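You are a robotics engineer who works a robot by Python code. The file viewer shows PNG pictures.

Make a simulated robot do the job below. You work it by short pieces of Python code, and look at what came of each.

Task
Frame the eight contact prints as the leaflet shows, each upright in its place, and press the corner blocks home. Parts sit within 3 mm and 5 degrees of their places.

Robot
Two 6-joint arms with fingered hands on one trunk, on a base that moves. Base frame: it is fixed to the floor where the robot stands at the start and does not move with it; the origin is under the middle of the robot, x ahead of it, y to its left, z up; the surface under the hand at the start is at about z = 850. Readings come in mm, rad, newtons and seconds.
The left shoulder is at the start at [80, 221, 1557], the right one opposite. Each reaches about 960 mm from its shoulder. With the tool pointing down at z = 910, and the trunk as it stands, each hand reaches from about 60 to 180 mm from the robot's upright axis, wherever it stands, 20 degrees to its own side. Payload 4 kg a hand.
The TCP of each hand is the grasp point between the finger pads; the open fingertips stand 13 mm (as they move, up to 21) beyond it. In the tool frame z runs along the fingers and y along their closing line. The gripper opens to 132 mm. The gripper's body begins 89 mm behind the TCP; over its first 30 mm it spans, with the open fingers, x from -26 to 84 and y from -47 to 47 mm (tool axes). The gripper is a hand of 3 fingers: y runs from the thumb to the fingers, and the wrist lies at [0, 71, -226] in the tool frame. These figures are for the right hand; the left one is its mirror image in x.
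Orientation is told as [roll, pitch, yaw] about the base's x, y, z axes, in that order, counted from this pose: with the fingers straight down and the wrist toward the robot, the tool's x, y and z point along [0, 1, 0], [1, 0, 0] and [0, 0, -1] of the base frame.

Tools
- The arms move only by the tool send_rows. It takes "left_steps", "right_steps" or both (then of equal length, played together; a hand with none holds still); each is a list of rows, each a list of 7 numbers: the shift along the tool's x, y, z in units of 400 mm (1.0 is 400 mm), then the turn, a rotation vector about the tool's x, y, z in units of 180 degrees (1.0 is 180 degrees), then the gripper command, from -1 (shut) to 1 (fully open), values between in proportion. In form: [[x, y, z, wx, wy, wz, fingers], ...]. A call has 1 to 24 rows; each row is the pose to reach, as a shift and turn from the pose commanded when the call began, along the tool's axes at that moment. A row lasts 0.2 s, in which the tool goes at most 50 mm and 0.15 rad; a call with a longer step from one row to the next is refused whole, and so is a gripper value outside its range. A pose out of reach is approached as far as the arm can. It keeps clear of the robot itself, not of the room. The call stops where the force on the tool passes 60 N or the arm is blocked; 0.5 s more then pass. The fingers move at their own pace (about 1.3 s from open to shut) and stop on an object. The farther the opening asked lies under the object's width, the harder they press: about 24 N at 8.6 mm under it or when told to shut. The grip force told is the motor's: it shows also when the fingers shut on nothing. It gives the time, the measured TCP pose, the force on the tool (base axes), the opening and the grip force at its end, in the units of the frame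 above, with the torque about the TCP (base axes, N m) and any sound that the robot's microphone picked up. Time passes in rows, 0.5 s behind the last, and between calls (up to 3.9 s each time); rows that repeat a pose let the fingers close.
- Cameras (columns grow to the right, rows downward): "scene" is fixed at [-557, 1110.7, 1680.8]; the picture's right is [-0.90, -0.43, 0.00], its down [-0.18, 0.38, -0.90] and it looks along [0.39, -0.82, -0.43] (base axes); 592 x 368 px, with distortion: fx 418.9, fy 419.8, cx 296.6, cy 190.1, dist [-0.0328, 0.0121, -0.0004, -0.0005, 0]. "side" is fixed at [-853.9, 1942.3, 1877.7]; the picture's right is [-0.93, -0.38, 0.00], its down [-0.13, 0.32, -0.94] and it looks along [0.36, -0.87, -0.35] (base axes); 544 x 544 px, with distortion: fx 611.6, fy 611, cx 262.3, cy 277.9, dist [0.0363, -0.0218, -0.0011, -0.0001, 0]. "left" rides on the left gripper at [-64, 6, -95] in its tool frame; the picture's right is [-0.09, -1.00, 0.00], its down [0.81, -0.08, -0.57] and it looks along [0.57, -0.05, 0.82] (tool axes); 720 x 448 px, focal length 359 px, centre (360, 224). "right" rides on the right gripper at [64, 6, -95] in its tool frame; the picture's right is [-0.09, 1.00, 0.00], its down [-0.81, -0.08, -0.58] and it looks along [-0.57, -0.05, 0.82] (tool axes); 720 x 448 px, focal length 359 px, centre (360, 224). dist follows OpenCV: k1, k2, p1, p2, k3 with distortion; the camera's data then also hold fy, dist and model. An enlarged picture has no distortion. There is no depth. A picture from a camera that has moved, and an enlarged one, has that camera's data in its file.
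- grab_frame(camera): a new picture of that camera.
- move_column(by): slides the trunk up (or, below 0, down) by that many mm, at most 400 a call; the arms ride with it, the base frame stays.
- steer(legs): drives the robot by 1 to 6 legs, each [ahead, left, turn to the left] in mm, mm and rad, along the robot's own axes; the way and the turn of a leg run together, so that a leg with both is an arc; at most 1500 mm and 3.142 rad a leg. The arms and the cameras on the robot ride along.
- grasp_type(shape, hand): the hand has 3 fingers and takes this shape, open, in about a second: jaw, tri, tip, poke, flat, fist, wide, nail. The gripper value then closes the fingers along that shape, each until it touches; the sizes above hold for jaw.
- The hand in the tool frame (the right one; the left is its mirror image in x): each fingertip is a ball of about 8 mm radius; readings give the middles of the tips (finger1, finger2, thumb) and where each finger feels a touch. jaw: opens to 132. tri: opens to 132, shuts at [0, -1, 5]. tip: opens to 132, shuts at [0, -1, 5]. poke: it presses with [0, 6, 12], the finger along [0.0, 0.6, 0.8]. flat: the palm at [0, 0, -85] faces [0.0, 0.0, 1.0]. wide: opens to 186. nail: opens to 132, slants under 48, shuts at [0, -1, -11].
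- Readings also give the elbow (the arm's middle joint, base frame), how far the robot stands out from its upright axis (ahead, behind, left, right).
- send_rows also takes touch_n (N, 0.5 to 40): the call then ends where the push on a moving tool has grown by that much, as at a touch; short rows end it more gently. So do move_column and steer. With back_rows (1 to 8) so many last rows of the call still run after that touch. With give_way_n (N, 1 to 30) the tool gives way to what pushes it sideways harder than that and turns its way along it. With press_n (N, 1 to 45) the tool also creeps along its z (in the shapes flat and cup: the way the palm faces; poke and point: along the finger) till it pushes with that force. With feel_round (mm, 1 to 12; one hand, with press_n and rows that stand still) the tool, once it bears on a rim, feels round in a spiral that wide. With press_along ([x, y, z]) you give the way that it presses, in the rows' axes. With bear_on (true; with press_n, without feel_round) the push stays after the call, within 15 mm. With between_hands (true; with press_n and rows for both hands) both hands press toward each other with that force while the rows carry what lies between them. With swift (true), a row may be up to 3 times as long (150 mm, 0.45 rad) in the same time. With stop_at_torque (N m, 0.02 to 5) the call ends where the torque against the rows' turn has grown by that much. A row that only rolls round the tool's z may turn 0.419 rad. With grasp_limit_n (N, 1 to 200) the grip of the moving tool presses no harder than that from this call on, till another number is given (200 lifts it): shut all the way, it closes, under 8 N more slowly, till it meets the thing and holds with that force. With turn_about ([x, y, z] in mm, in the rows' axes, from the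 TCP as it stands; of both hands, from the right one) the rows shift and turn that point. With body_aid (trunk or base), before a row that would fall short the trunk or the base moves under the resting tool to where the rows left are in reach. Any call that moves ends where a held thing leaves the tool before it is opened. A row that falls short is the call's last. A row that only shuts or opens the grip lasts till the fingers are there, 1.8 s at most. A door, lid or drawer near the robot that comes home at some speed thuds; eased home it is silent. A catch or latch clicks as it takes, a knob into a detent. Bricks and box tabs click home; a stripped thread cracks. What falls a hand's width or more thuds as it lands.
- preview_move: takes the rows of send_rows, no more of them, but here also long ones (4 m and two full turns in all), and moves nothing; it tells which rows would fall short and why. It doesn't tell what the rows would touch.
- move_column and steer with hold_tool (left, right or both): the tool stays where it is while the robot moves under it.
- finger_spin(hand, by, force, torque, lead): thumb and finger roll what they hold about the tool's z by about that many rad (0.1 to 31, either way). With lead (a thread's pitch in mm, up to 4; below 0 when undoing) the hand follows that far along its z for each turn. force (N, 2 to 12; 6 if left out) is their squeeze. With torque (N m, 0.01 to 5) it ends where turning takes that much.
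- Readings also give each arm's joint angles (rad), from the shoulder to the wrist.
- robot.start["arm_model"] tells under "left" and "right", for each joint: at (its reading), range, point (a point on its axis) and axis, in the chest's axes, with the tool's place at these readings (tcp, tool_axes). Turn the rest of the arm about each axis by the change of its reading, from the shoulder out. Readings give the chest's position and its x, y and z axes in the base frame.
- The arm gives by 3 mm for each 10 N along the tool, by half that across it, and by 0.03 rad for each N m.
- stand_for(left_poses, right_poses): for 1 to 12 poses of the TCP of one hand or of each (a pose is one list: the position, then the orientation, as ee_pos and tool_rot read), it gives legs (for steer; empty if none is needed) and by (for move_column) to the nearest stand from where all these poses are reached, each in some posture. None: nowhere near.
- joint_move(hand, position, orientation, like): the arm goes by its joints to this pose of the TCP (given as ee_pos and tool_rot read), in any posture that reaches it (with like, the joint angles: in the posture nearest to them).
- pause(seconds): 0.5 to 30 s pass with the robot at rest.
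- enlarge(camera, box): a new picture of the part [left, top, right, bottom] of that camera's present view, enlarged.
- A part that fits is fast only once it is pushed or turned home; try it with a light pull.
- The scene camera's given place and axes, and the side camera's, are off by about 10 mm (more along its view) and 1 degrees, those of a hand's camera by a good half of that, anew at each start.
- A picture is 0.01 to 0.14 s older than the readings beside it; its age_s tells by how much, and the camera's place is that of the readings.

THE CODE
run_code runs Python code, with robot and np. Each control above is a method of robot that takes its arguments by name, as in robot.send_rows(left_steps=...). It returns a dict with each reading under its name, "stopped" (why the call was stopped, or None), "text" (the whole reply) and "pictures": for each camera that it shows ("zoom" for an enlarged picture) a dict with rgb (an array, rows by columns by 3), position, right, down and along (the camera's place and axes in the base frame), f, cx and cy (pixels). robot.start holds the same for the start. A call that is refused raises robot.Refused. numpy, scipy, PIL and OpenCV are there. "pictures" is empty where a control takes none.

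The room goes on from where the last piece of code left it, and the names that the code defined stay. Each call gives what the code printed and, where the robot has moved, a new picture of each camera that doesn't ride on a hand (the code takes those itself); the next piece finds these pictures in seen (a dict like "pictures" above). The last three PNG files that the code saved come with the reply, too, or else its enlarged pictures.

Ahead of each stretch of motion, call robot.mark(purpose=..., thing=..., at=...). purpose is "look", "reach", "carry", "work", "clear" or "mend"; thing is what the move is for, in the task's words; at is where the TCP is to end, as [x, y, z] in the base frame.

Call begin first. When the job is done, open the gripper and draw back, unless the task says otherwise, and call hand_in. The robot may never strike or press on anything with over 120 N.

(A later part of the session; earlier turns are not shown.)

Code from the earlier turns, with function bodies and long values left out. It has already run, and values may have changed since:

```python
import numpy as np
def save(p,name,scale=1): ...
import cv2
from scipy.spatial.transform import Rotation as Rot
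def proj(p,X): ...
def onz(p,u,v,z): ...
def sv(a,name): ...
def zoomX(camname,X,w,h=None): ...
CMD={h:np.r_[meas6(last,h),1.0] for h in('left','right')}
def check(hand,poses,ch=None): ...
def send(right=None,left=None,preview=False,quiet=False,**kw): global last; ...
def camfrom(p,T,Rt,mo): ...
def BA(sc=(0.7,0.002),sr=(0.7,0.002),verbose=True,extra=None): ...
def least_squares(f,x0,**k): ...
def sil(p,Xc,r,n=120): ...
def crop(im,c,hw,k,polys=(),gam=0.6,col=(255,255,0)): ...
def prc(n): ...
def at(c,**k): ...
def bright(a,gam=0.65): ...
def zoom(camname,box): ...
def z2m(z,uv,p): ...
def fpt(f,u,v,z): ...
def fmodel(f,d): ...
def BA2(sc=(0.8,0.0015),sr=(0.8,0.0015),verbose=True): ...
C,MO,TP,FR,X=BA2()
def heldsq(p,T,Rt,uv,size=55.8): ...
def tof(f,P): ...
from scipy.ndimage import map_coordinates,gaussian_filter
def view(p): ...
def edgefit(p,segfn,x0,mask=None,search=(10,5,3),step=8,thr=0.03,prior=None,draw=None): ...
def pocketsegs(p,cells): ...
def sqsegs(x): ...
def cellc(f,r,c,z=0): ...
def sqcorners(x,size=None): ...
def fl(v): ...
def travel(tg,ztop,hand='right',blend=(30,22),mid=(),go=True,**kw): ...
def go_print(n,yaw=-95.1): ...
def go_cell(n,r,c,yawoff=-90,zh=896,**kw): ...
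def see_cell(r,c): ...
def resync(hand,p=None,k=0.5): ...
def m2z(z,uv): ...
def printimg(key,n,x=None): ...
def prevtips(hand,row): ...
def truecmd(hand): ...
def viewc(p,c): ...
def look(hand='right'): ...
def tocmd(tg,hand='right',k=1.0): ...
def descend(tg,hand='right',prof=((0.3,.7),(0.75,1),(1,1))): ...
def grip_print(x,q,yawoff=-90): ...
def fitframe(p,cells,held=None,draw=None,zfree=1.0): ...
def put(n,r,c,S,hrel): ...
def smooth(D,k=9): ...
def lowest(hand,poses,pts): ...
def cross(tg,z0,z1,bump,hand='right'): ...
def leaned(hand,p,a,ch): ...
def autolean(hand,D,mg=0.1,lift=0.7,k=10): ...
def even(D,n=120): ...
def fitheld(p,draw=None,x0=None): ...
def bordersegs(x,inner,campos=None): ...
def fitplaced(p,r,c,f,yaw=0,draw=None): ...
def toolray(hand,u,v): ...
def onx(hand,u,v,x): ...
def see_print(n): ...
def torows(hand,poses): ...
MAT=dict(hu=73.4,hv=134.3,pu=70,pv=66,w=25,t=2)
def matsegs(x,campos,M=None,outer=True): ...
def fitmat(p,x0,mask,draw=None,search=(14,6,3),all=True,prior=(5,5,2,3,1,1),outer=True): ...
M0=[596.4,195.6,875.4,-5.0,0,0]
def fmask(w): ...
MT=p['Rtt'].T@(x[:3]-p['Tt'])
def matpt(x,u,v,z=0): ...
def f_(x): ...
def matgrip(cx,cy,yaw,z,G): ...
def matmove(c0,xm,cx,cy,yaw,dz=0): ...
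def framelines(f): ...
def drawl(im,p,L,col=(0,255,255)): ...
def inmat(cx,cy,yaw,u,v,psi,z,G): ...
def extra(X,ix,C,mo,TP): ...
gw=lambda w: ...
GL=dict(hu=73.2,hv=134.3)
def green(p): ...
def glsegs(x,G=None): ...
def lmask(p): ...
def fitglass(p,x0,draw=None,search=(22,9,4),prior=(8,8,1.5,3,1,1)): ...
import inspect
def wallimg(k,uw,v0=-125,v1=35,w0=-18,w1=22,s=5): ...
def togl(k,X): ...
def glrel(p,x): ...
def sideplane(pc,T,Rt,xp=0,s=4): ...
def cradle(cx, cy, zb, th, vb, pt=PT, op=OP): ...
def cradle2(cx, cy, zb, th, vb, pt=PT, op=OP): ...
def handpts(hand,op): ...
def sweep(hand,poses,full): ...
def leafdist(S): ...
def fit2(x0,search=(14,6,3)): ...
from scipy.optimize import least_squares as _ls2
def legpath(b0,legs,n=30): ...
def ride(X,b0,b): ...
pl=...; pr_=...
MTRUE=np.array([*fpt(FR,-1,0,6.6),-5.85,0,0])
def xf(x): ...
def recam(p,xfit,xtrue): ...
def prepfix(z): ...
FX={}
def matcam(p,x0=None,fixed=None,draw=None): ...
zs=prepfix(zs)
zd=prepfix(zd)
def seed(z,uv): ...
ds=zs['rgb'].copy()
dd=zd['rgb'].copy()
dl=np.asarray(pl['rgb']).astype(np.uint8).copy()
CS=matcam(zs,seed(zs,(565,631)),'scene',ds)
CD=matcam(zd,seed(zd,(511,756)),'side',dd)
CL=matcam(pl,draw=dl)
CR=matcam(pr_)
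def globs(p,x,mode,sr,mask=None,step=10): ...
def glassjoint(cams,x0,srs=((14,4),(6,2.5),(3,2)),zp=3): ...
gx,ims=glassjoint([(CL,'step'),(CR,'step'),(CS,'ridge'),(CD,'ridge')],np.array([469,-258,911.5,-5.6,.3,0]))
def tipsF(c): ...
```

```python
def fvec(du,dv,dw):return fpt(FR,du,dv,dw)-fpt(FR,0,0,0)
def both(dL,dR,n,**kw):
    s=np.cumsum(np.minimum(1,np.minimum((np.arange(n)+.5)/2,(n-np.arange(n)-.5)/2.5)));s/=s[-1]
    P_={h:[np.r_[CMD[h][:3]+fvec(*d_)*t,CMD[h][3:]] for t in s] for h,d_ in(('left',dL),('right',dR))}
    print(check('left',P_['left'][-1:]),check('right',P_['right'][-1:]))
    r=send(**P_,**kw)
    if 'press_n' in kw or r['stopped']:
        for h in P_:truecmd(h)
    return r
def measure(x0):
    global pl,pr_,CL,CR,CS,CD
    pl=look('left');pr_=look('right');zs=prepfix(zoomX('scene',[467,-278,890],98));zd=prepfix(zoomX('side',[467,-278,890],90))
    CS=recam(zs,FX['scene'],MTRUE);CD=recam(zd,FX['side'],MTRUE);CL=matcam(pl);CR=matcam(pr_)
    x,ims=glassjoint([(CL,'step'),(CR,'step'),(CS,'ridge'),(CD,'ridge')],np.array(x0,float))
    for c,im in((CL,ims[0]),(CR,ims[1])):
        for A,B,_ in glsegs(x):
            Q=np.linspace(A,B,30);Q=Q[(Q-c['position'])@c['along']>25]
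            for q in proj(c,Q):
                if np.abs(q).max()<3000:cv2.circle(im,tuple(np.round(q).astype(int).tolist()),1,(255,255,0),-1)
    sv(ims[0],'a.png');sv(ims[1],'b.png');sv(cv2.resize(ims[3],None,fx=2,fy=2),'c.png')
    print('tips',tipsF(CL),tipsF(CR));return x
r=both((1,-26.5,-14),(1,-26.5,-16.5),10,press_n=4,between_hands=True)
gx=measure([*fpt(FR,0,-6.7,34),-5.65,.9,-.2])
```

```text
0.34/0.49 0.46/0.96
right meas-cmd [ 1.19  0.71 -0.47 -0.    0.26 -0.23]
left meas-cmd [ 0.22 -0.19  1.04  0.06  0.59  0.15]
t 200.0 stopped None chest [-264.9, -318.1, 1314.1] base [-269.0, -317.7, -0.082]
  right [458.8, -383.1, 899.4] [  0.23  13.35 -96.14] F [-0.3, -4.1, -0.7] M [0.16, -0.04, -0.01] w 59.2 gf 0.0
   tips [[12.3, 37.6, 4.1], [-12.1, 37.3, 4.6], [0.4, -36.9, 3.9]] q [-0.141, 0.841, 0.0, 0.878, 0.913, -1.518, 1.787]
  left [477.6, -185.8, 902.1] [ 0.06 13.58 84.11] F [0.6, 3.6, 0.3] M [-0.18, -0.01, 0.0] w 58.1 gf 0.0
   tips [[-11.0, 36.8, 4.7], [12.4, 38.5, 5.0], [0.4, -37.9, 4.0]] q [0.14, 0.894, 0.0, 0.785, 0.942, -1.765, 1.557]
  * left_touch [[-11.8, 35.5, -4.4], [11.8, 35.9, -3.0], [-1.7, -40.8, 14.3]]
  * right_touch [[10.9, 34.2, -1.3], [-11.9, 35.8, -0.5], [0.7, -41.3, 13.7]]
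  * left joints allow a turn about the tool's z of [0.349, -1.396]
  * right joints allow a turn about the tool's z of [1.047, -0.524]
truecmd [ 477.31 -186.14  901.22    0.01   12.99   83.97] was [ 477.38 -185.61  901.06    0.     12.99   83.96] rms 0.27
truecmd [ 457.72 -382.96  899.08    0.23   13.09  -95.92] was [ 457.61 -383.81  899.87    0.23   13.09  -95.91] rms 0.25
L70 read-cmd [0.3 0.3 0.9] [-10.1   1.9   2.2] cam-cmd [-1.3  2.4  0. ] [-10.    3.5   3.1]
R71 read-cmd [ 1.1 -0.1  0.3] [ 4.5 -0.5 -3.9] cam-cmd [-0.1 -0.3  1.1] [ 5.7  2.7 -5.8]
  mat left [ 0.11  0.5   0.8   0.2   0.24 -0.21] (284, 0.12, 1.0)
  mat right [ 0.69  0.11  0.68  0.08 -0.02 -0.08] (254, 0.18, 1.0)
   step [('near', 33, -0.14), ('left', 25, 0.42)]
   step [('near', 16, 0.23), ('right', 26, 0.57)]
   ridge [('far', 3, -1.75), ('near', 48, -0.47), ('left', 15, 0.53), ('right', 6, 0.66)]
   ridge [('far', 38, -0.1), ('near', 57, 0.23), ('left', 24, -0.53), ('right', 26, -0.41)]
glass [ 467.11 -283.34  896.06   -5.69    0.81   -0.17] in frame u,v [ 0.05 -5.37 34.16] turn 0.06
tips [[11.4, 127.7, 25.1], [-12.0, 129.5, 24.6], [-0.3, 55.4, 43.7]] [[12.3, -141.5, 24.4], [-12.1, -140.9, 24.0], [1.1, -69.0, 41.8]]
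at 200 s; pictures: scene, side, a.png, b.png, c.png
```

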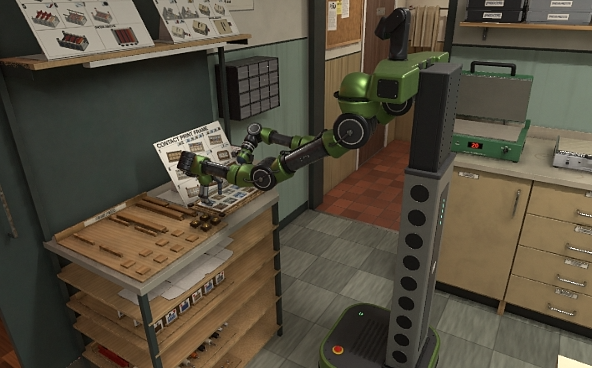

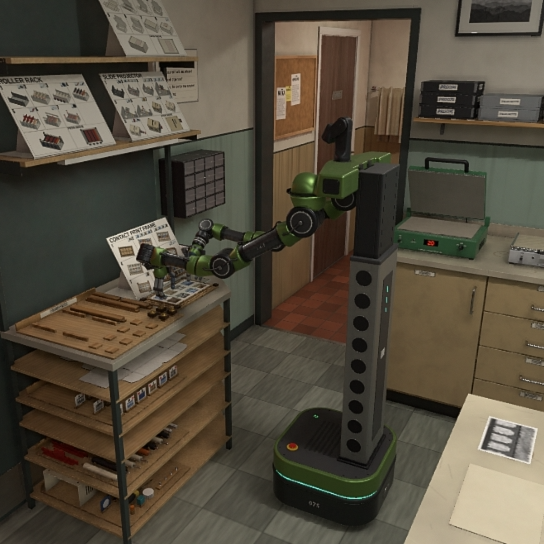

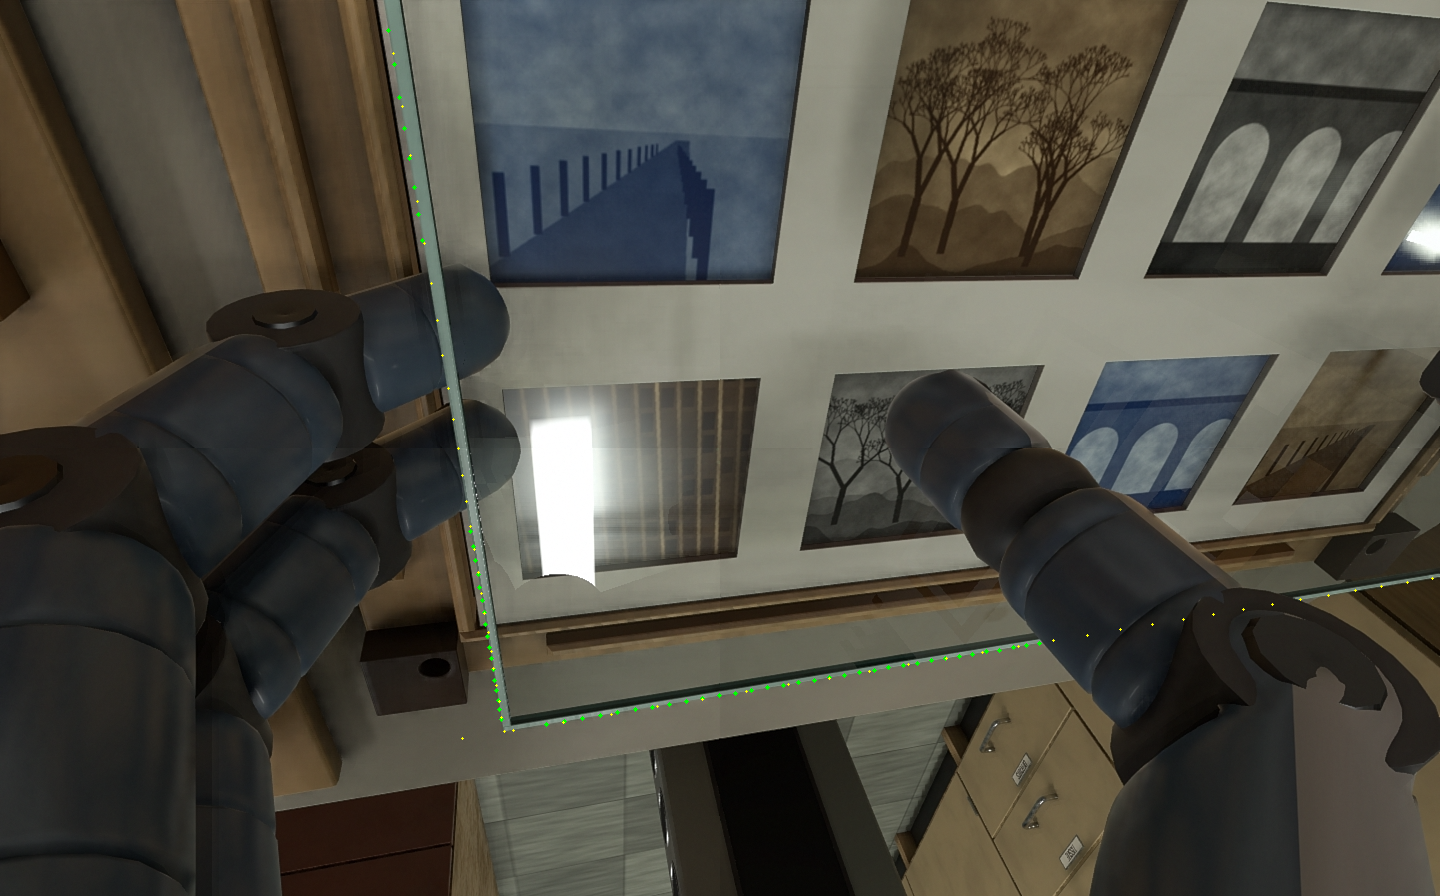

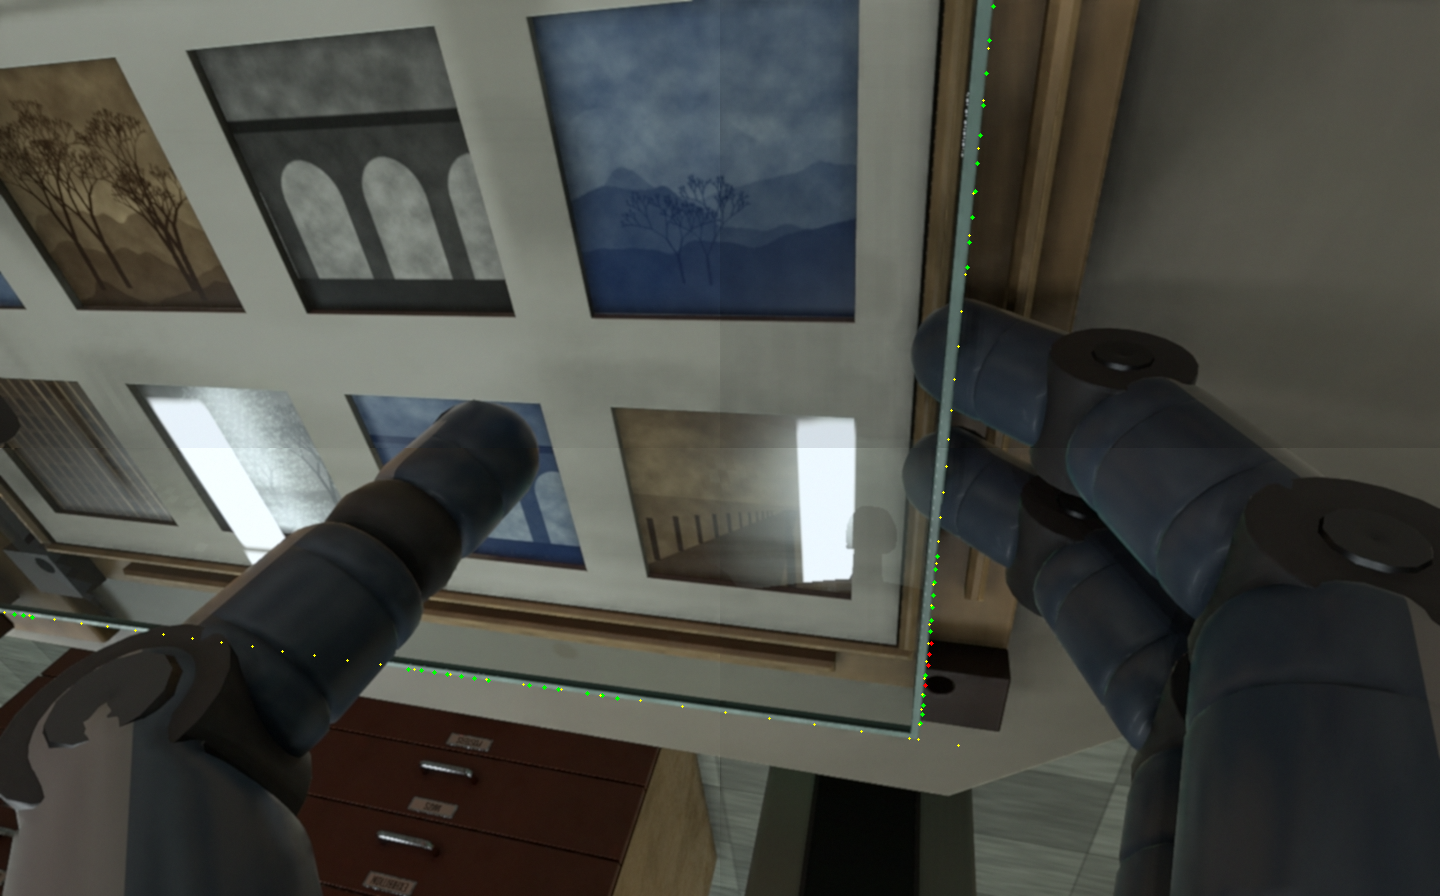

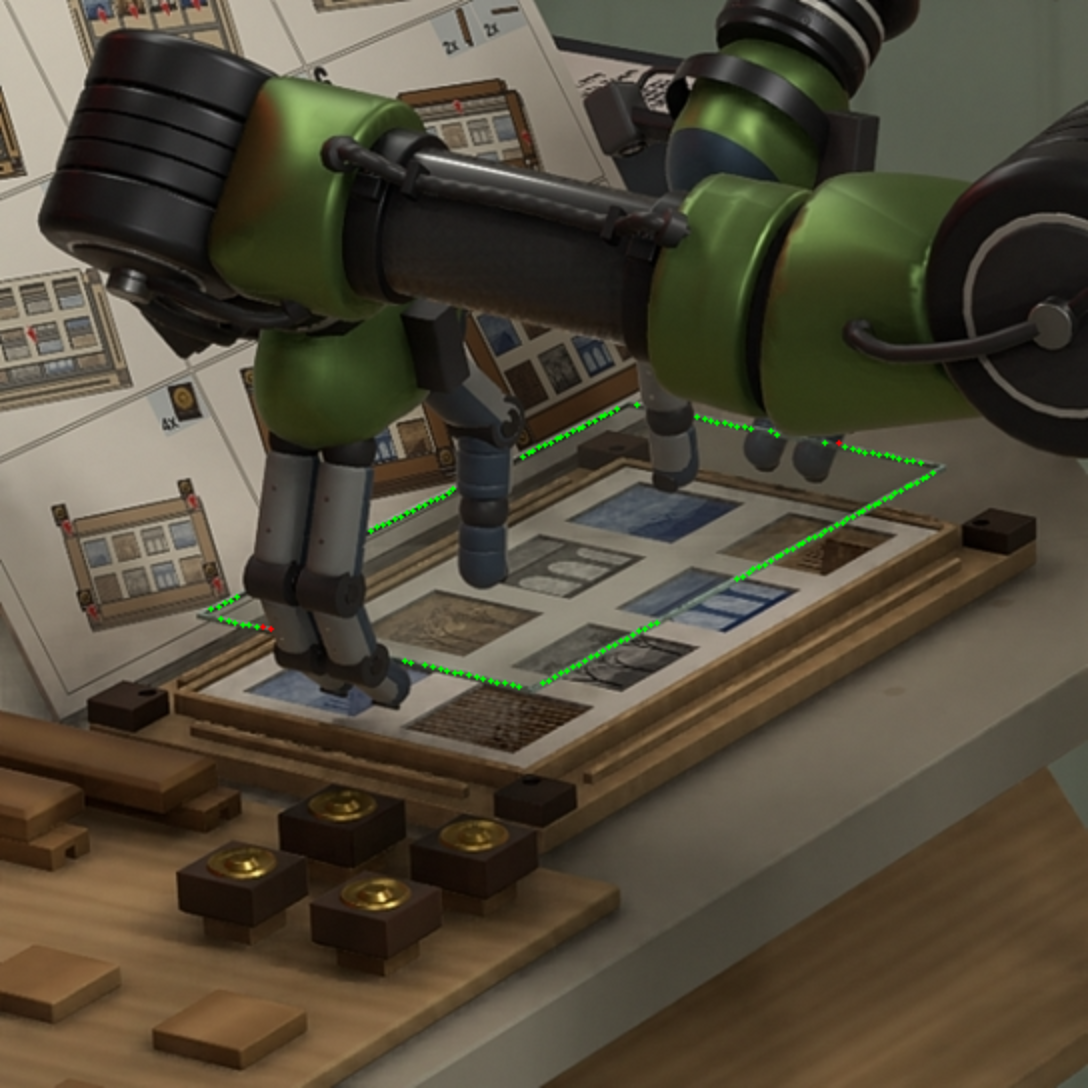

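```python
r=both((0,-1.8,-3.3),(0,-1.8,-5.8),4,press_n=3.5,between_hands=True)
gx=measure([*fpt(FR,0,-7,29.6),-5.69,1.3,-.2])
```

```text
0.34/0.51 0.46/0.96
right meas-cmd [ 1.06 -1.25  1.32 -0.06  0.43 -0.11]
left meas-cmd [-0.53  1.53 -0.82  0.11  0.41  0.14]
t 201.4 stopped None chest [-265.0, -318.1, 1314.1] base [-269.0, -317.7, -0.082]
  right [458.6, -386.0, 894.6] [  0.17  13.52 -96.03] F [-0.4, -4.5, -0.5] M [0.32, -0.02, 0.01] w 59.2 gf 0.1
   tips [[12.2, 37.1, 4.9], [-11.9, 36.7, 5.1], [-0.4, -38.9, 3.3]] q [-0.138, 0.84, 0.0, 0.866, 0.92, -1.513, 1.772]
  left [476.6, -186.4, 897.1] [ 0.11 13.41 84.11] F [0.2, 3.8, -1.5] M [-0.16, 0.0, 0.01] w 58.0 gf 0.1
   tips [[-11.0, 36.8, 4.7], [11.7, 37.0, 5.4], [0.4, -37.9, 4.0]] q [0.136, 0.892, 0.0, 0.777, 0.937, -1.758, 1.552]
  * left_touch [[-12.5, 35.7, -3.7], [11.0, 36.2, -3.9], [-0.2, -41.2, 14.8]]
  * right_touch [[10.7, 33.3, -1.0], [-12.2, 34.3, -0.8], [-0.8, -41.8, 13.8]]
  * left joints allow a turn about the tool's z of [0.349, -1.396]
  * right joints allow a turn about the tool's z of [1.047, -0.524]
truecmd [ 477.11 -187.53  898.11    0.01   13.     83.97] was [ 477.13 -187.93  897.92    0.01   12.99   83.97] rms 0.25
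truecmd [ 457.35 -385.2   893.6     0.22   13.09  -95.92] was [ 457.54 -384.75  893.28    0.23   13.09  -95.92] rms 0.29
L72 read-cmd [-0.5  1.1 -1. ] [-6.9  2.5  2.1] cam-cmd [-1.2  1.7 -0.8] [-5.   4.5  2.1]
R73 read-cmd [ 1.3 -0.8  1. ] [ 7.6  0.  -1.7] cam-cmd [0.7 0.  1.2] [10.6  1.4 -4.2]
  mat left [-0.15  0.54  0.47  0.18  0.27 -0.2 ] (286, 0.12, 1.0)
  mat right [ 0.95 -0.01  0.7   0.15 -0.05 -0.09] (250, 0.19, 1.0)
   step [('near', 33, -0.12), ('left', 25, 0.34)]
   step [('near', 15, 0.33), ('right', 26, 0.45)]
   ridge [('far', 9, -1.63), ('near', 51, -0.35), ('left', 16, 0.42)]
   ridge [('far', 39, -0.04), ('near', 56, 0.24), ('left', 24, -0.54), ('right', 24, -0.27)]
glass [ 466.86 -285.13  891.65   -5.63    1.17   -0.01] in frame u,v [-0.02 -7.17 29.75] turn 0.12
tips [[11.2, 126.4, 21.2], [-11.5, 126.5, 20.6], [-0.5, 54.0, 39.5]] [[12.2, -143.1, 18.4], [-11.9, -142.4, 18.3], [0.2, -69.5, 37.8]]
at 201 s; pictures: scene, side, a.png, b.png, c.png
```

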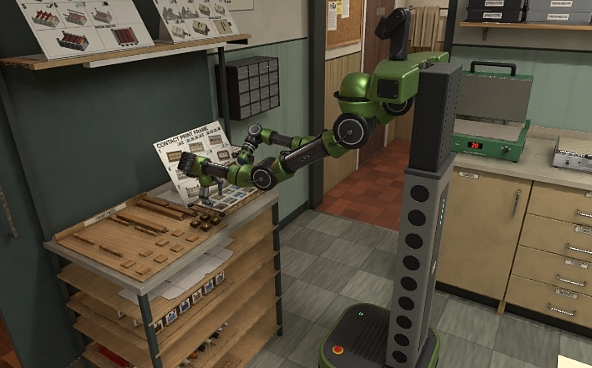

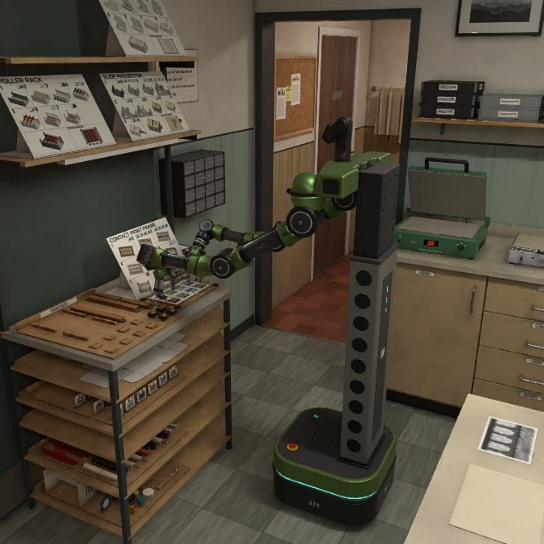

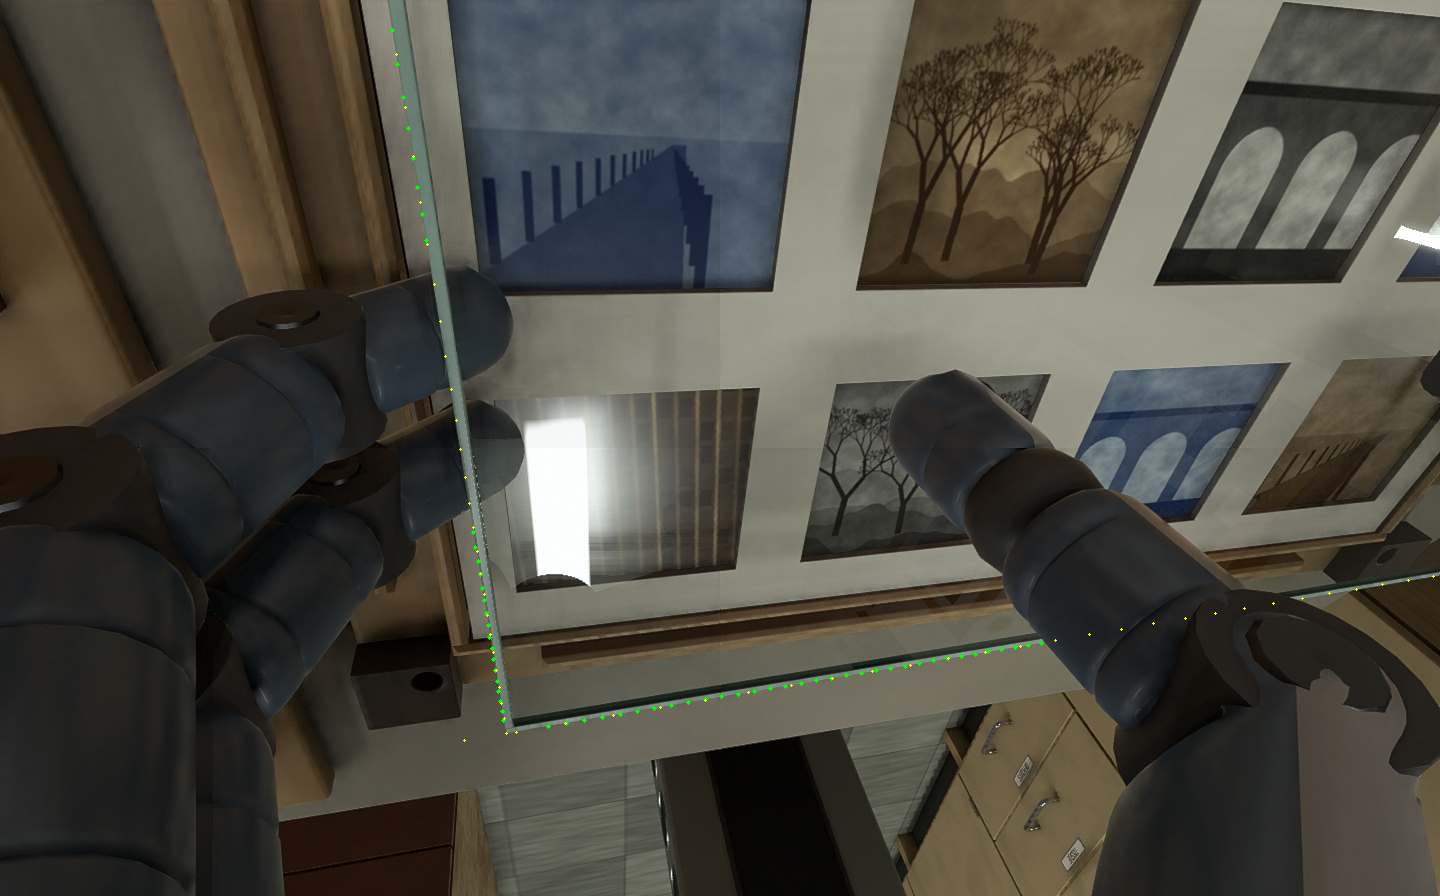

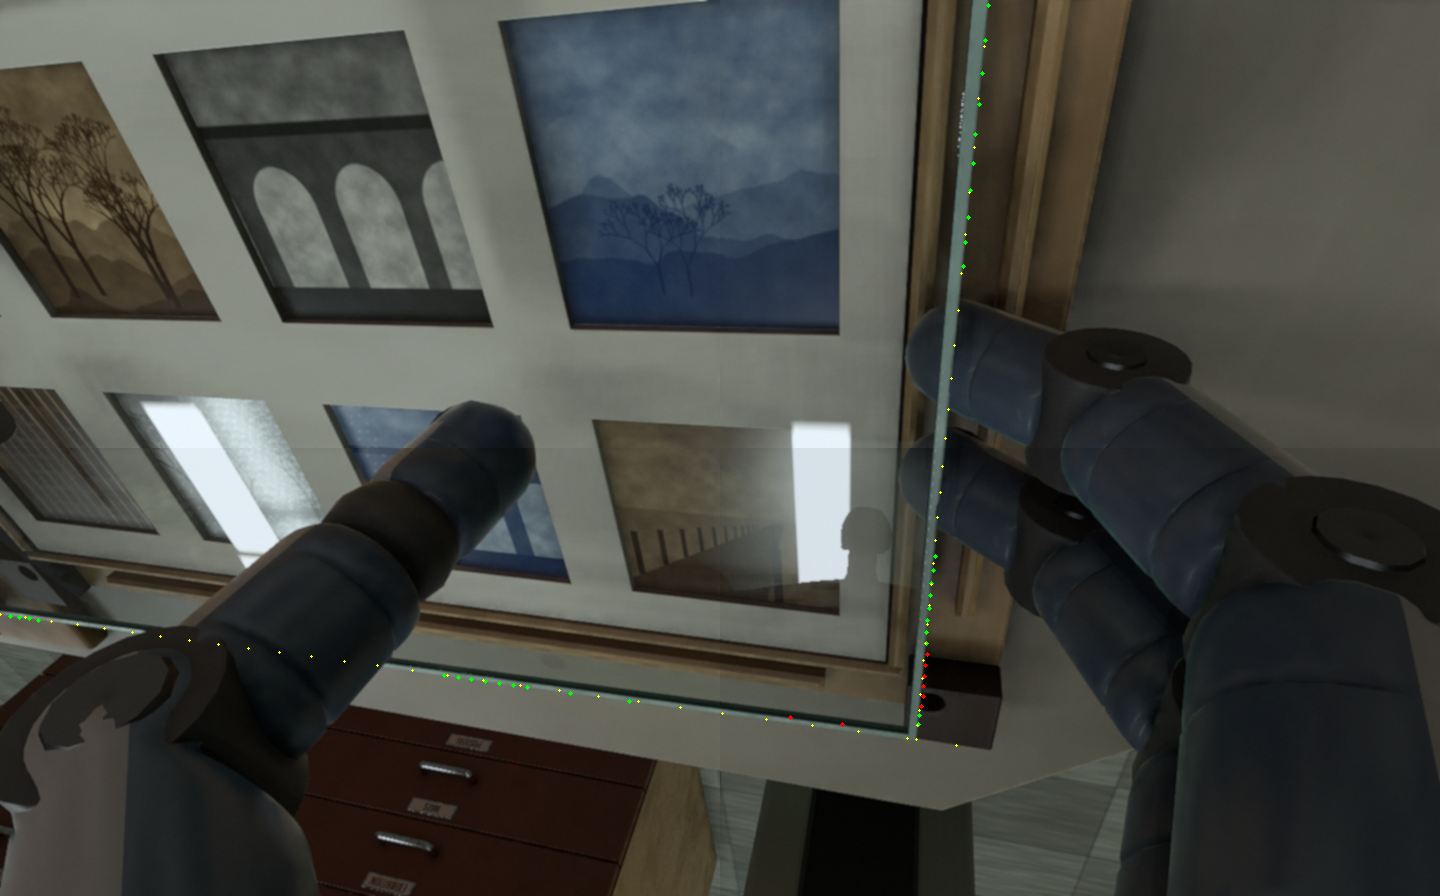

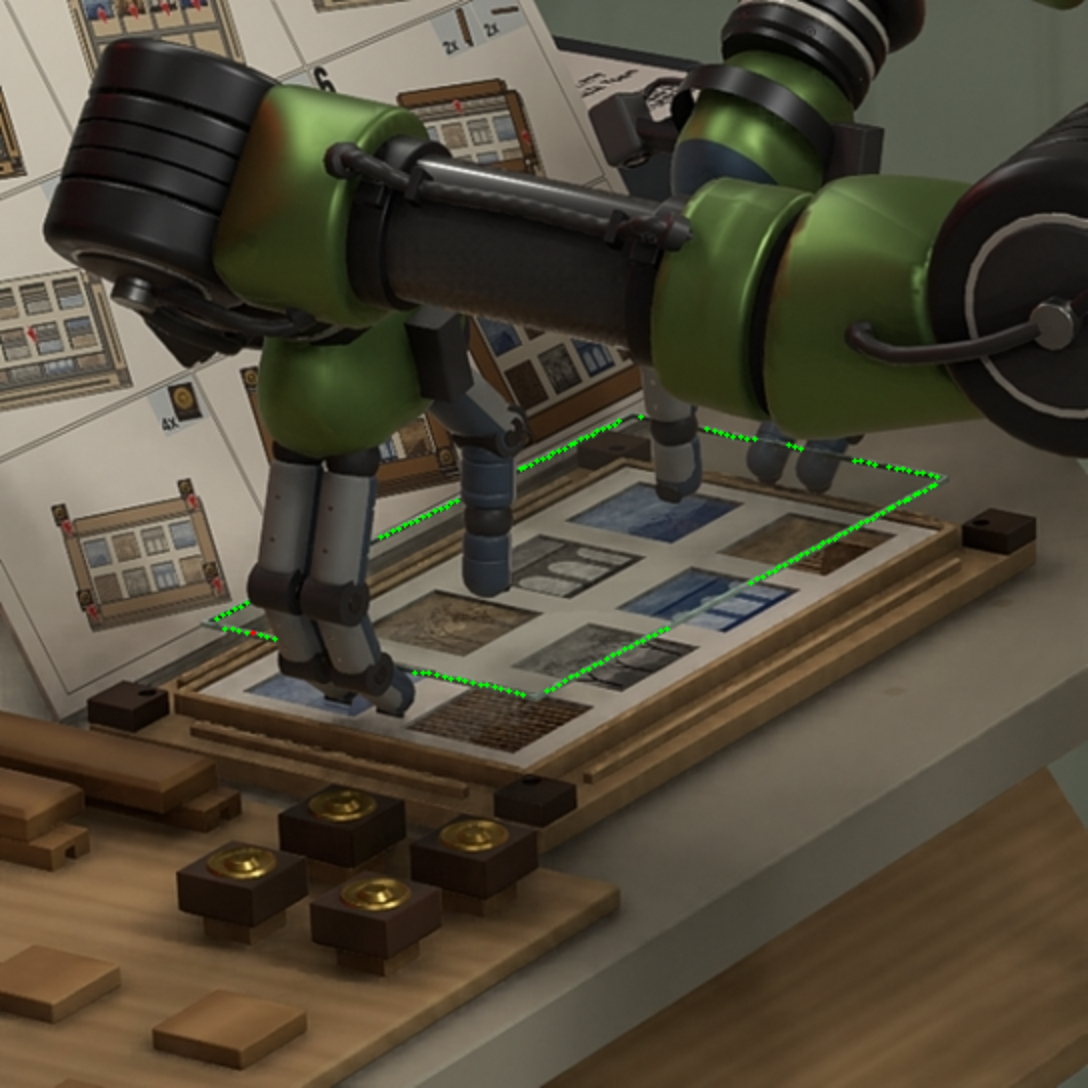

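```python
robot.mark(purpose="clear",thing="glass",at=[479,-169,899])
cL=CMD['left'].copy()
pr=[np.r_[cL[:3]+fvec(0,d_,min(d_,6)/6*1.2),cL[3:]] for d_ in np.r_[.7,np.arange(2,18.6,1.5)]]
r=send(left=pr);print([l for l in r['text'].split('\n') if 'sound' in l or 'touch' in l or 'force' in l])
if r['stopped']:truecmd('left')
gx=measure([*fpt(FR,0,0,9),-5.69,0,0])
```

```text
left meas-cmd [ 0.53  1.82 -0.01  0.05  0.01  0.14]
t 204.5 stopped None chest [-265.1, -318.0, 1314.1] base [-269.0, -317.7, -0.082]
  left [479.5, -167.3, 899.3] [ 0.06 13.01 84.11] F [0.0, -0.2, 0.2] M [0.01, -0.01, 0.0] w 58.9 gf 0.1
   tips [[-11.0, 36.8, 4.7], [11.7, 37.0, 5.4], [0.2, -38.8, 3.3]] q [0.162, 0.909, 0.0, 0.752, 0.93, -1.773, 1.527]
  * left joints allow a turn about the tool's z of [0.349, -1.396]
['left_contact_force: [0.0, -0.2, 0.2]', 'left_grip_force: 0.1', 'right_contact_force: [-0.2, -0.6, -1.1]', 'right_grip_force: 0.0']
L74 read-cmd [ 0.5  1.8 -0. ] [-0.1  0.8  2.3] cam-cmd [-0.8  2.3  0.1] [-1.2  3.   2.2]
R75 read-cmd [ 1.1 -0.3  0.5] [-1.2  1.9 -2.5] cam-cmd [-0.6  0.2  0. ] [ 0.9  3.1 -4.6]
  mat left [-0.51  1.06 -0.43  0.17  0.2  -0.15] (258, 0.1, 1.0)
  mat right [ 0.56 -0.16  0.37  0.1   0.06 -0.08] (257, 0.21, 1.0)
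   step [('near', 9, 0.43), ('left', 16, 0.41)]
   step [('near', 32, -0.12), ('left', 1, 0.29), ('right', 21, 0.45)]
   ridge [('far', 37, -0.99), ('near', 68, -0.77), ('left', 32, -0.23), ('right', 1, -1.36)]
   ridge [('far', 47, 0.34), ('near', 70, 0.48), ('left', 37, 0.05), ('right', 36, -0.47)]
glass [ 467.75 -277.14  871.15   -5.47    0.33    0.48] in frame u,v [0.07 0.87 9.25] turn 0.28
tips [[12.3, 145.1, 24.4], [-10.4, 145.3, 23.8], [0.7, 71.9, 43.2]] [[11.9, -142.7, 18.5], [-12.2, -142.1, 18.4], [0.3, -70.1, 36.6]]
at 204 s; pictures: scene, side, a.png, b.png, c.png
```

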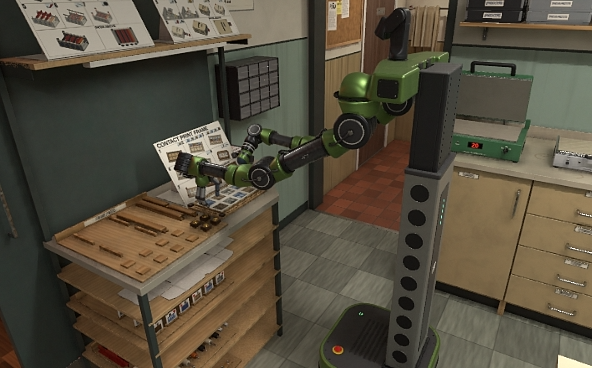

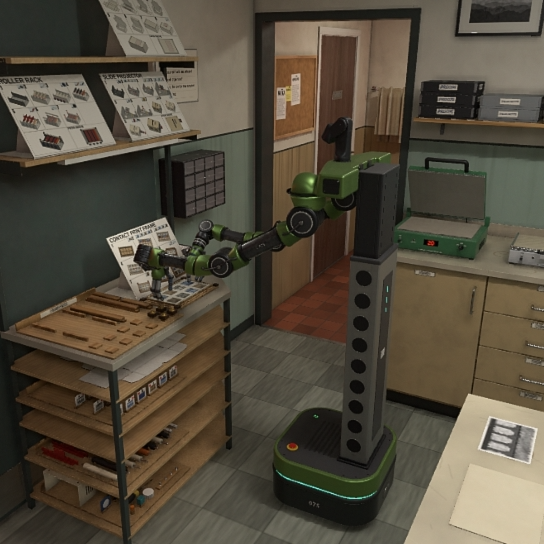

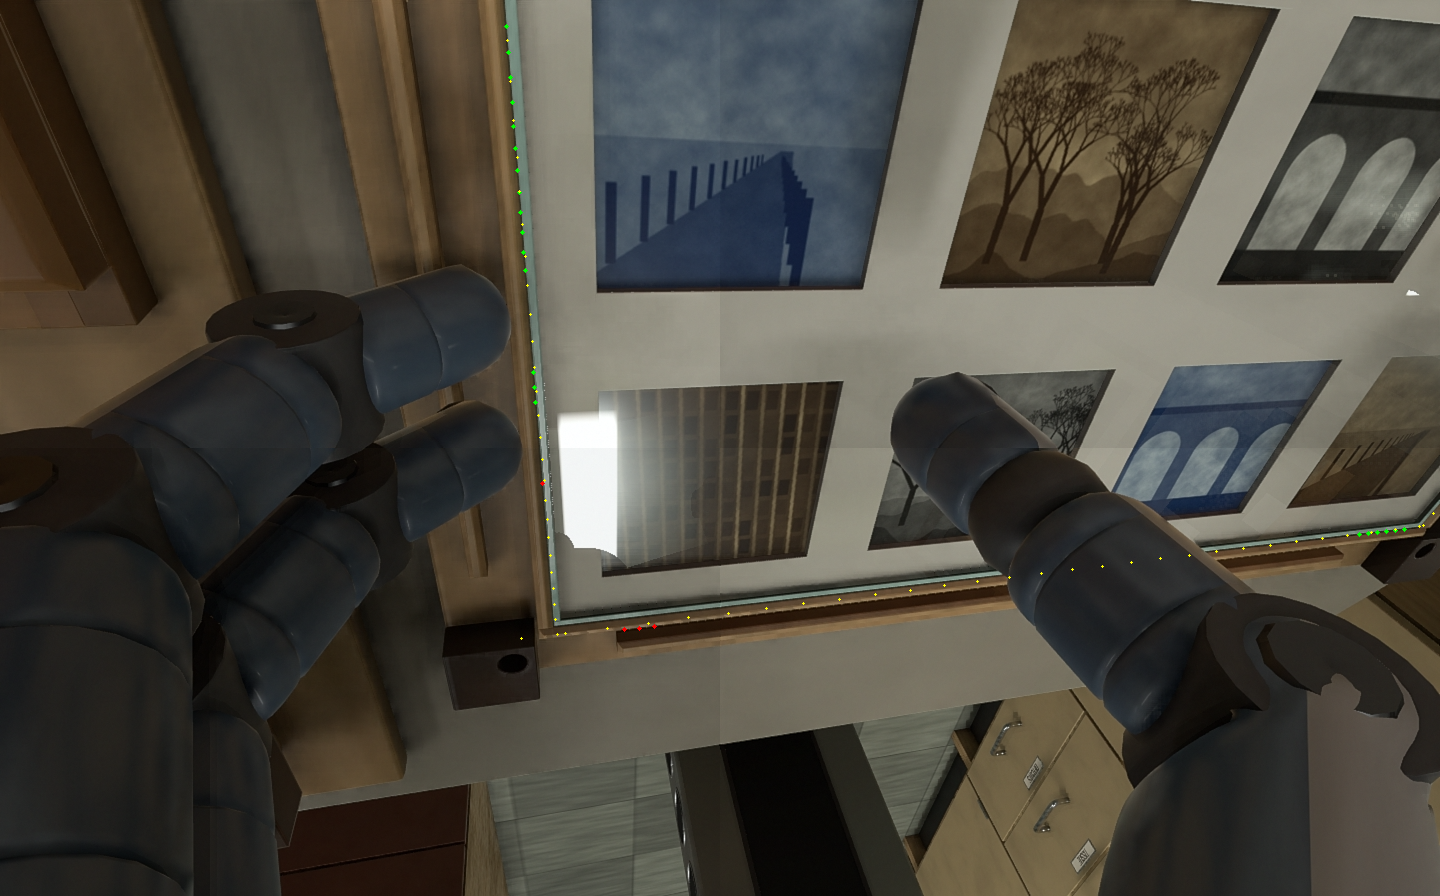

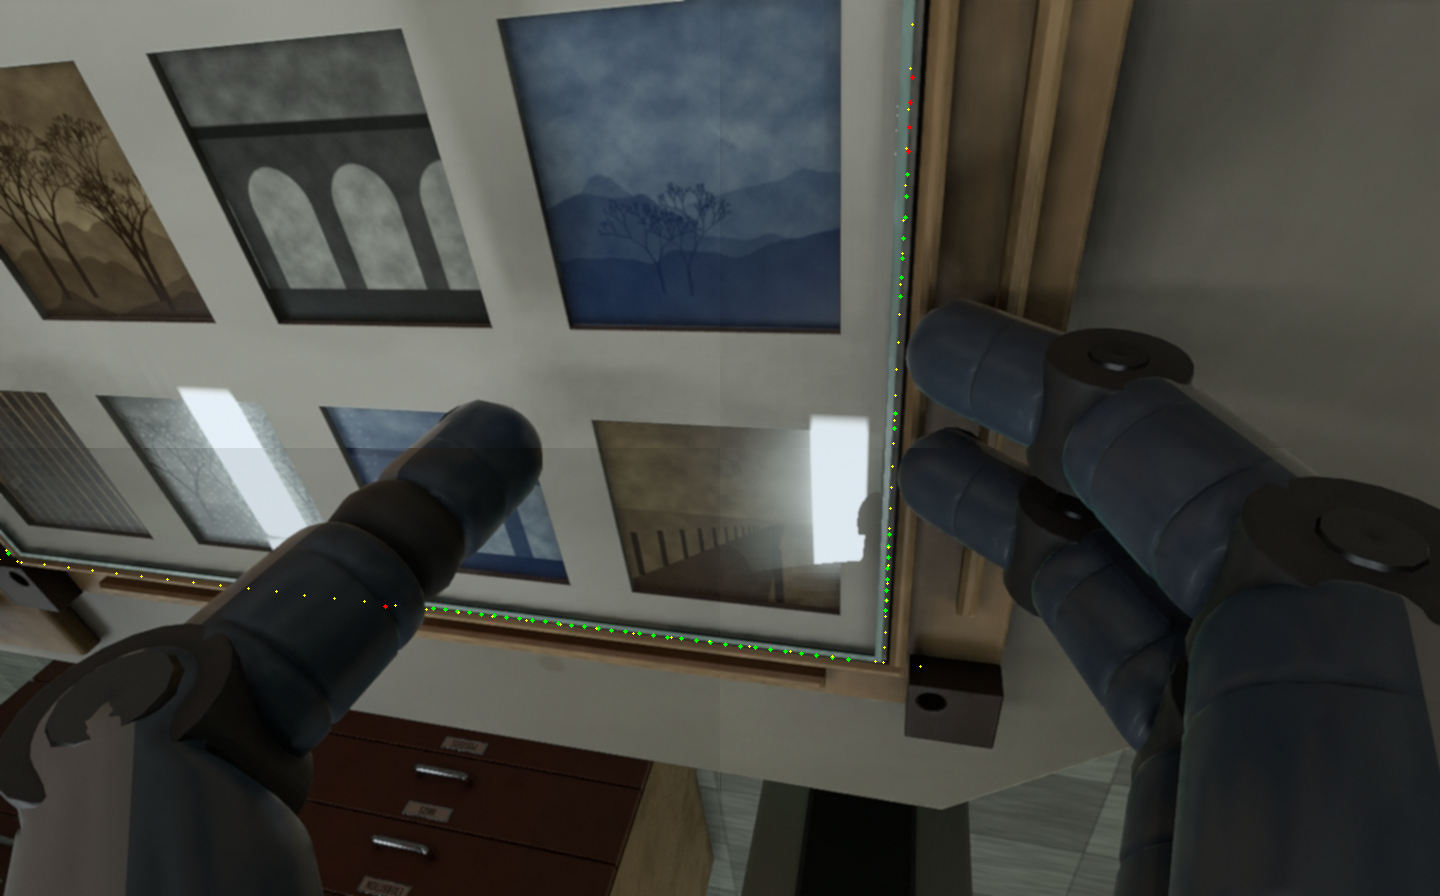

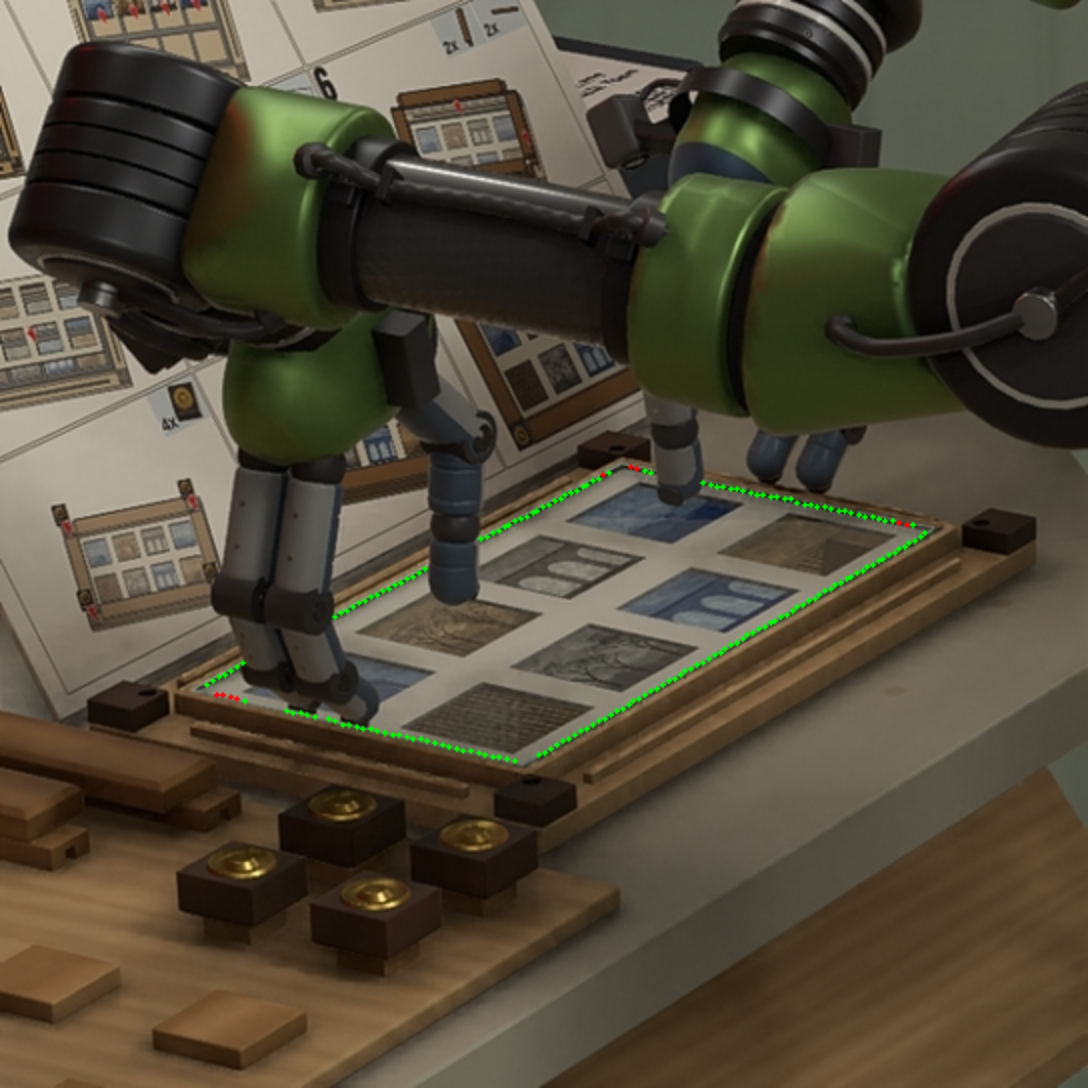

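```python
x,ims=glassjoint([(CL,'step'),(CR,'step')],np.array([*fpt(FR,1,0.9,8.8),-5.9,0,0]),srs=((10,3),(5,2),(3,2)),zp=1)
x,ims=glassjoint([(CL,'step'),(CR,'step'),(CD,'ridge')],x,srs=((4,2),(3,2)))
def zoomim(cam,X,w,sc=1):
    z=zoomX(cam,X,w);return cv2.resize(bright(z['rgb'],.75),None,fx=sc,fy=sc,interpolation=cv2.INTER_CUBIC)
cs=[fpt(FR,a*75,b*136,9) for a,b in((1,1),(-1,1),(1,-1),(-1,-1))]
sv(np.vstack([np.hstack([zoomim('side',c,22) for c in cs[:2]]),np.hstack([zoomim('side',c,22) for c in cs[2:]])]),'a.png')
sv(ims[0],'b.png')
zl=zoomX('side',[640,-330,1000],100);save(zl,'c.png',2)
```

```text
step [('near', 37, -0.03), ('left', 27, 0.5)]
   step [('near', 38, -0.01), ('right', 27, 0.58)]
glass [ 471.12 -277.42  873.6    -5.83    0.07    0.05] in frame u,v [ 3.44  0.93 11.7 ] turn -0.08
   step [('near', 38, -0.06), ('left', 28, 0.49)]
   step [('near', 38, 0.02), ('right', 27, 0.61)]
   ridge [('left', 37, 0.04)]
glass [ 469.49 -277.23  872.2    -5.84    0.04    0.1 ] in frame u,v [ 1.8   0.95 10.3 ] turn -0.09
at 204 s; pictures: a.png, b.png, c.png
```

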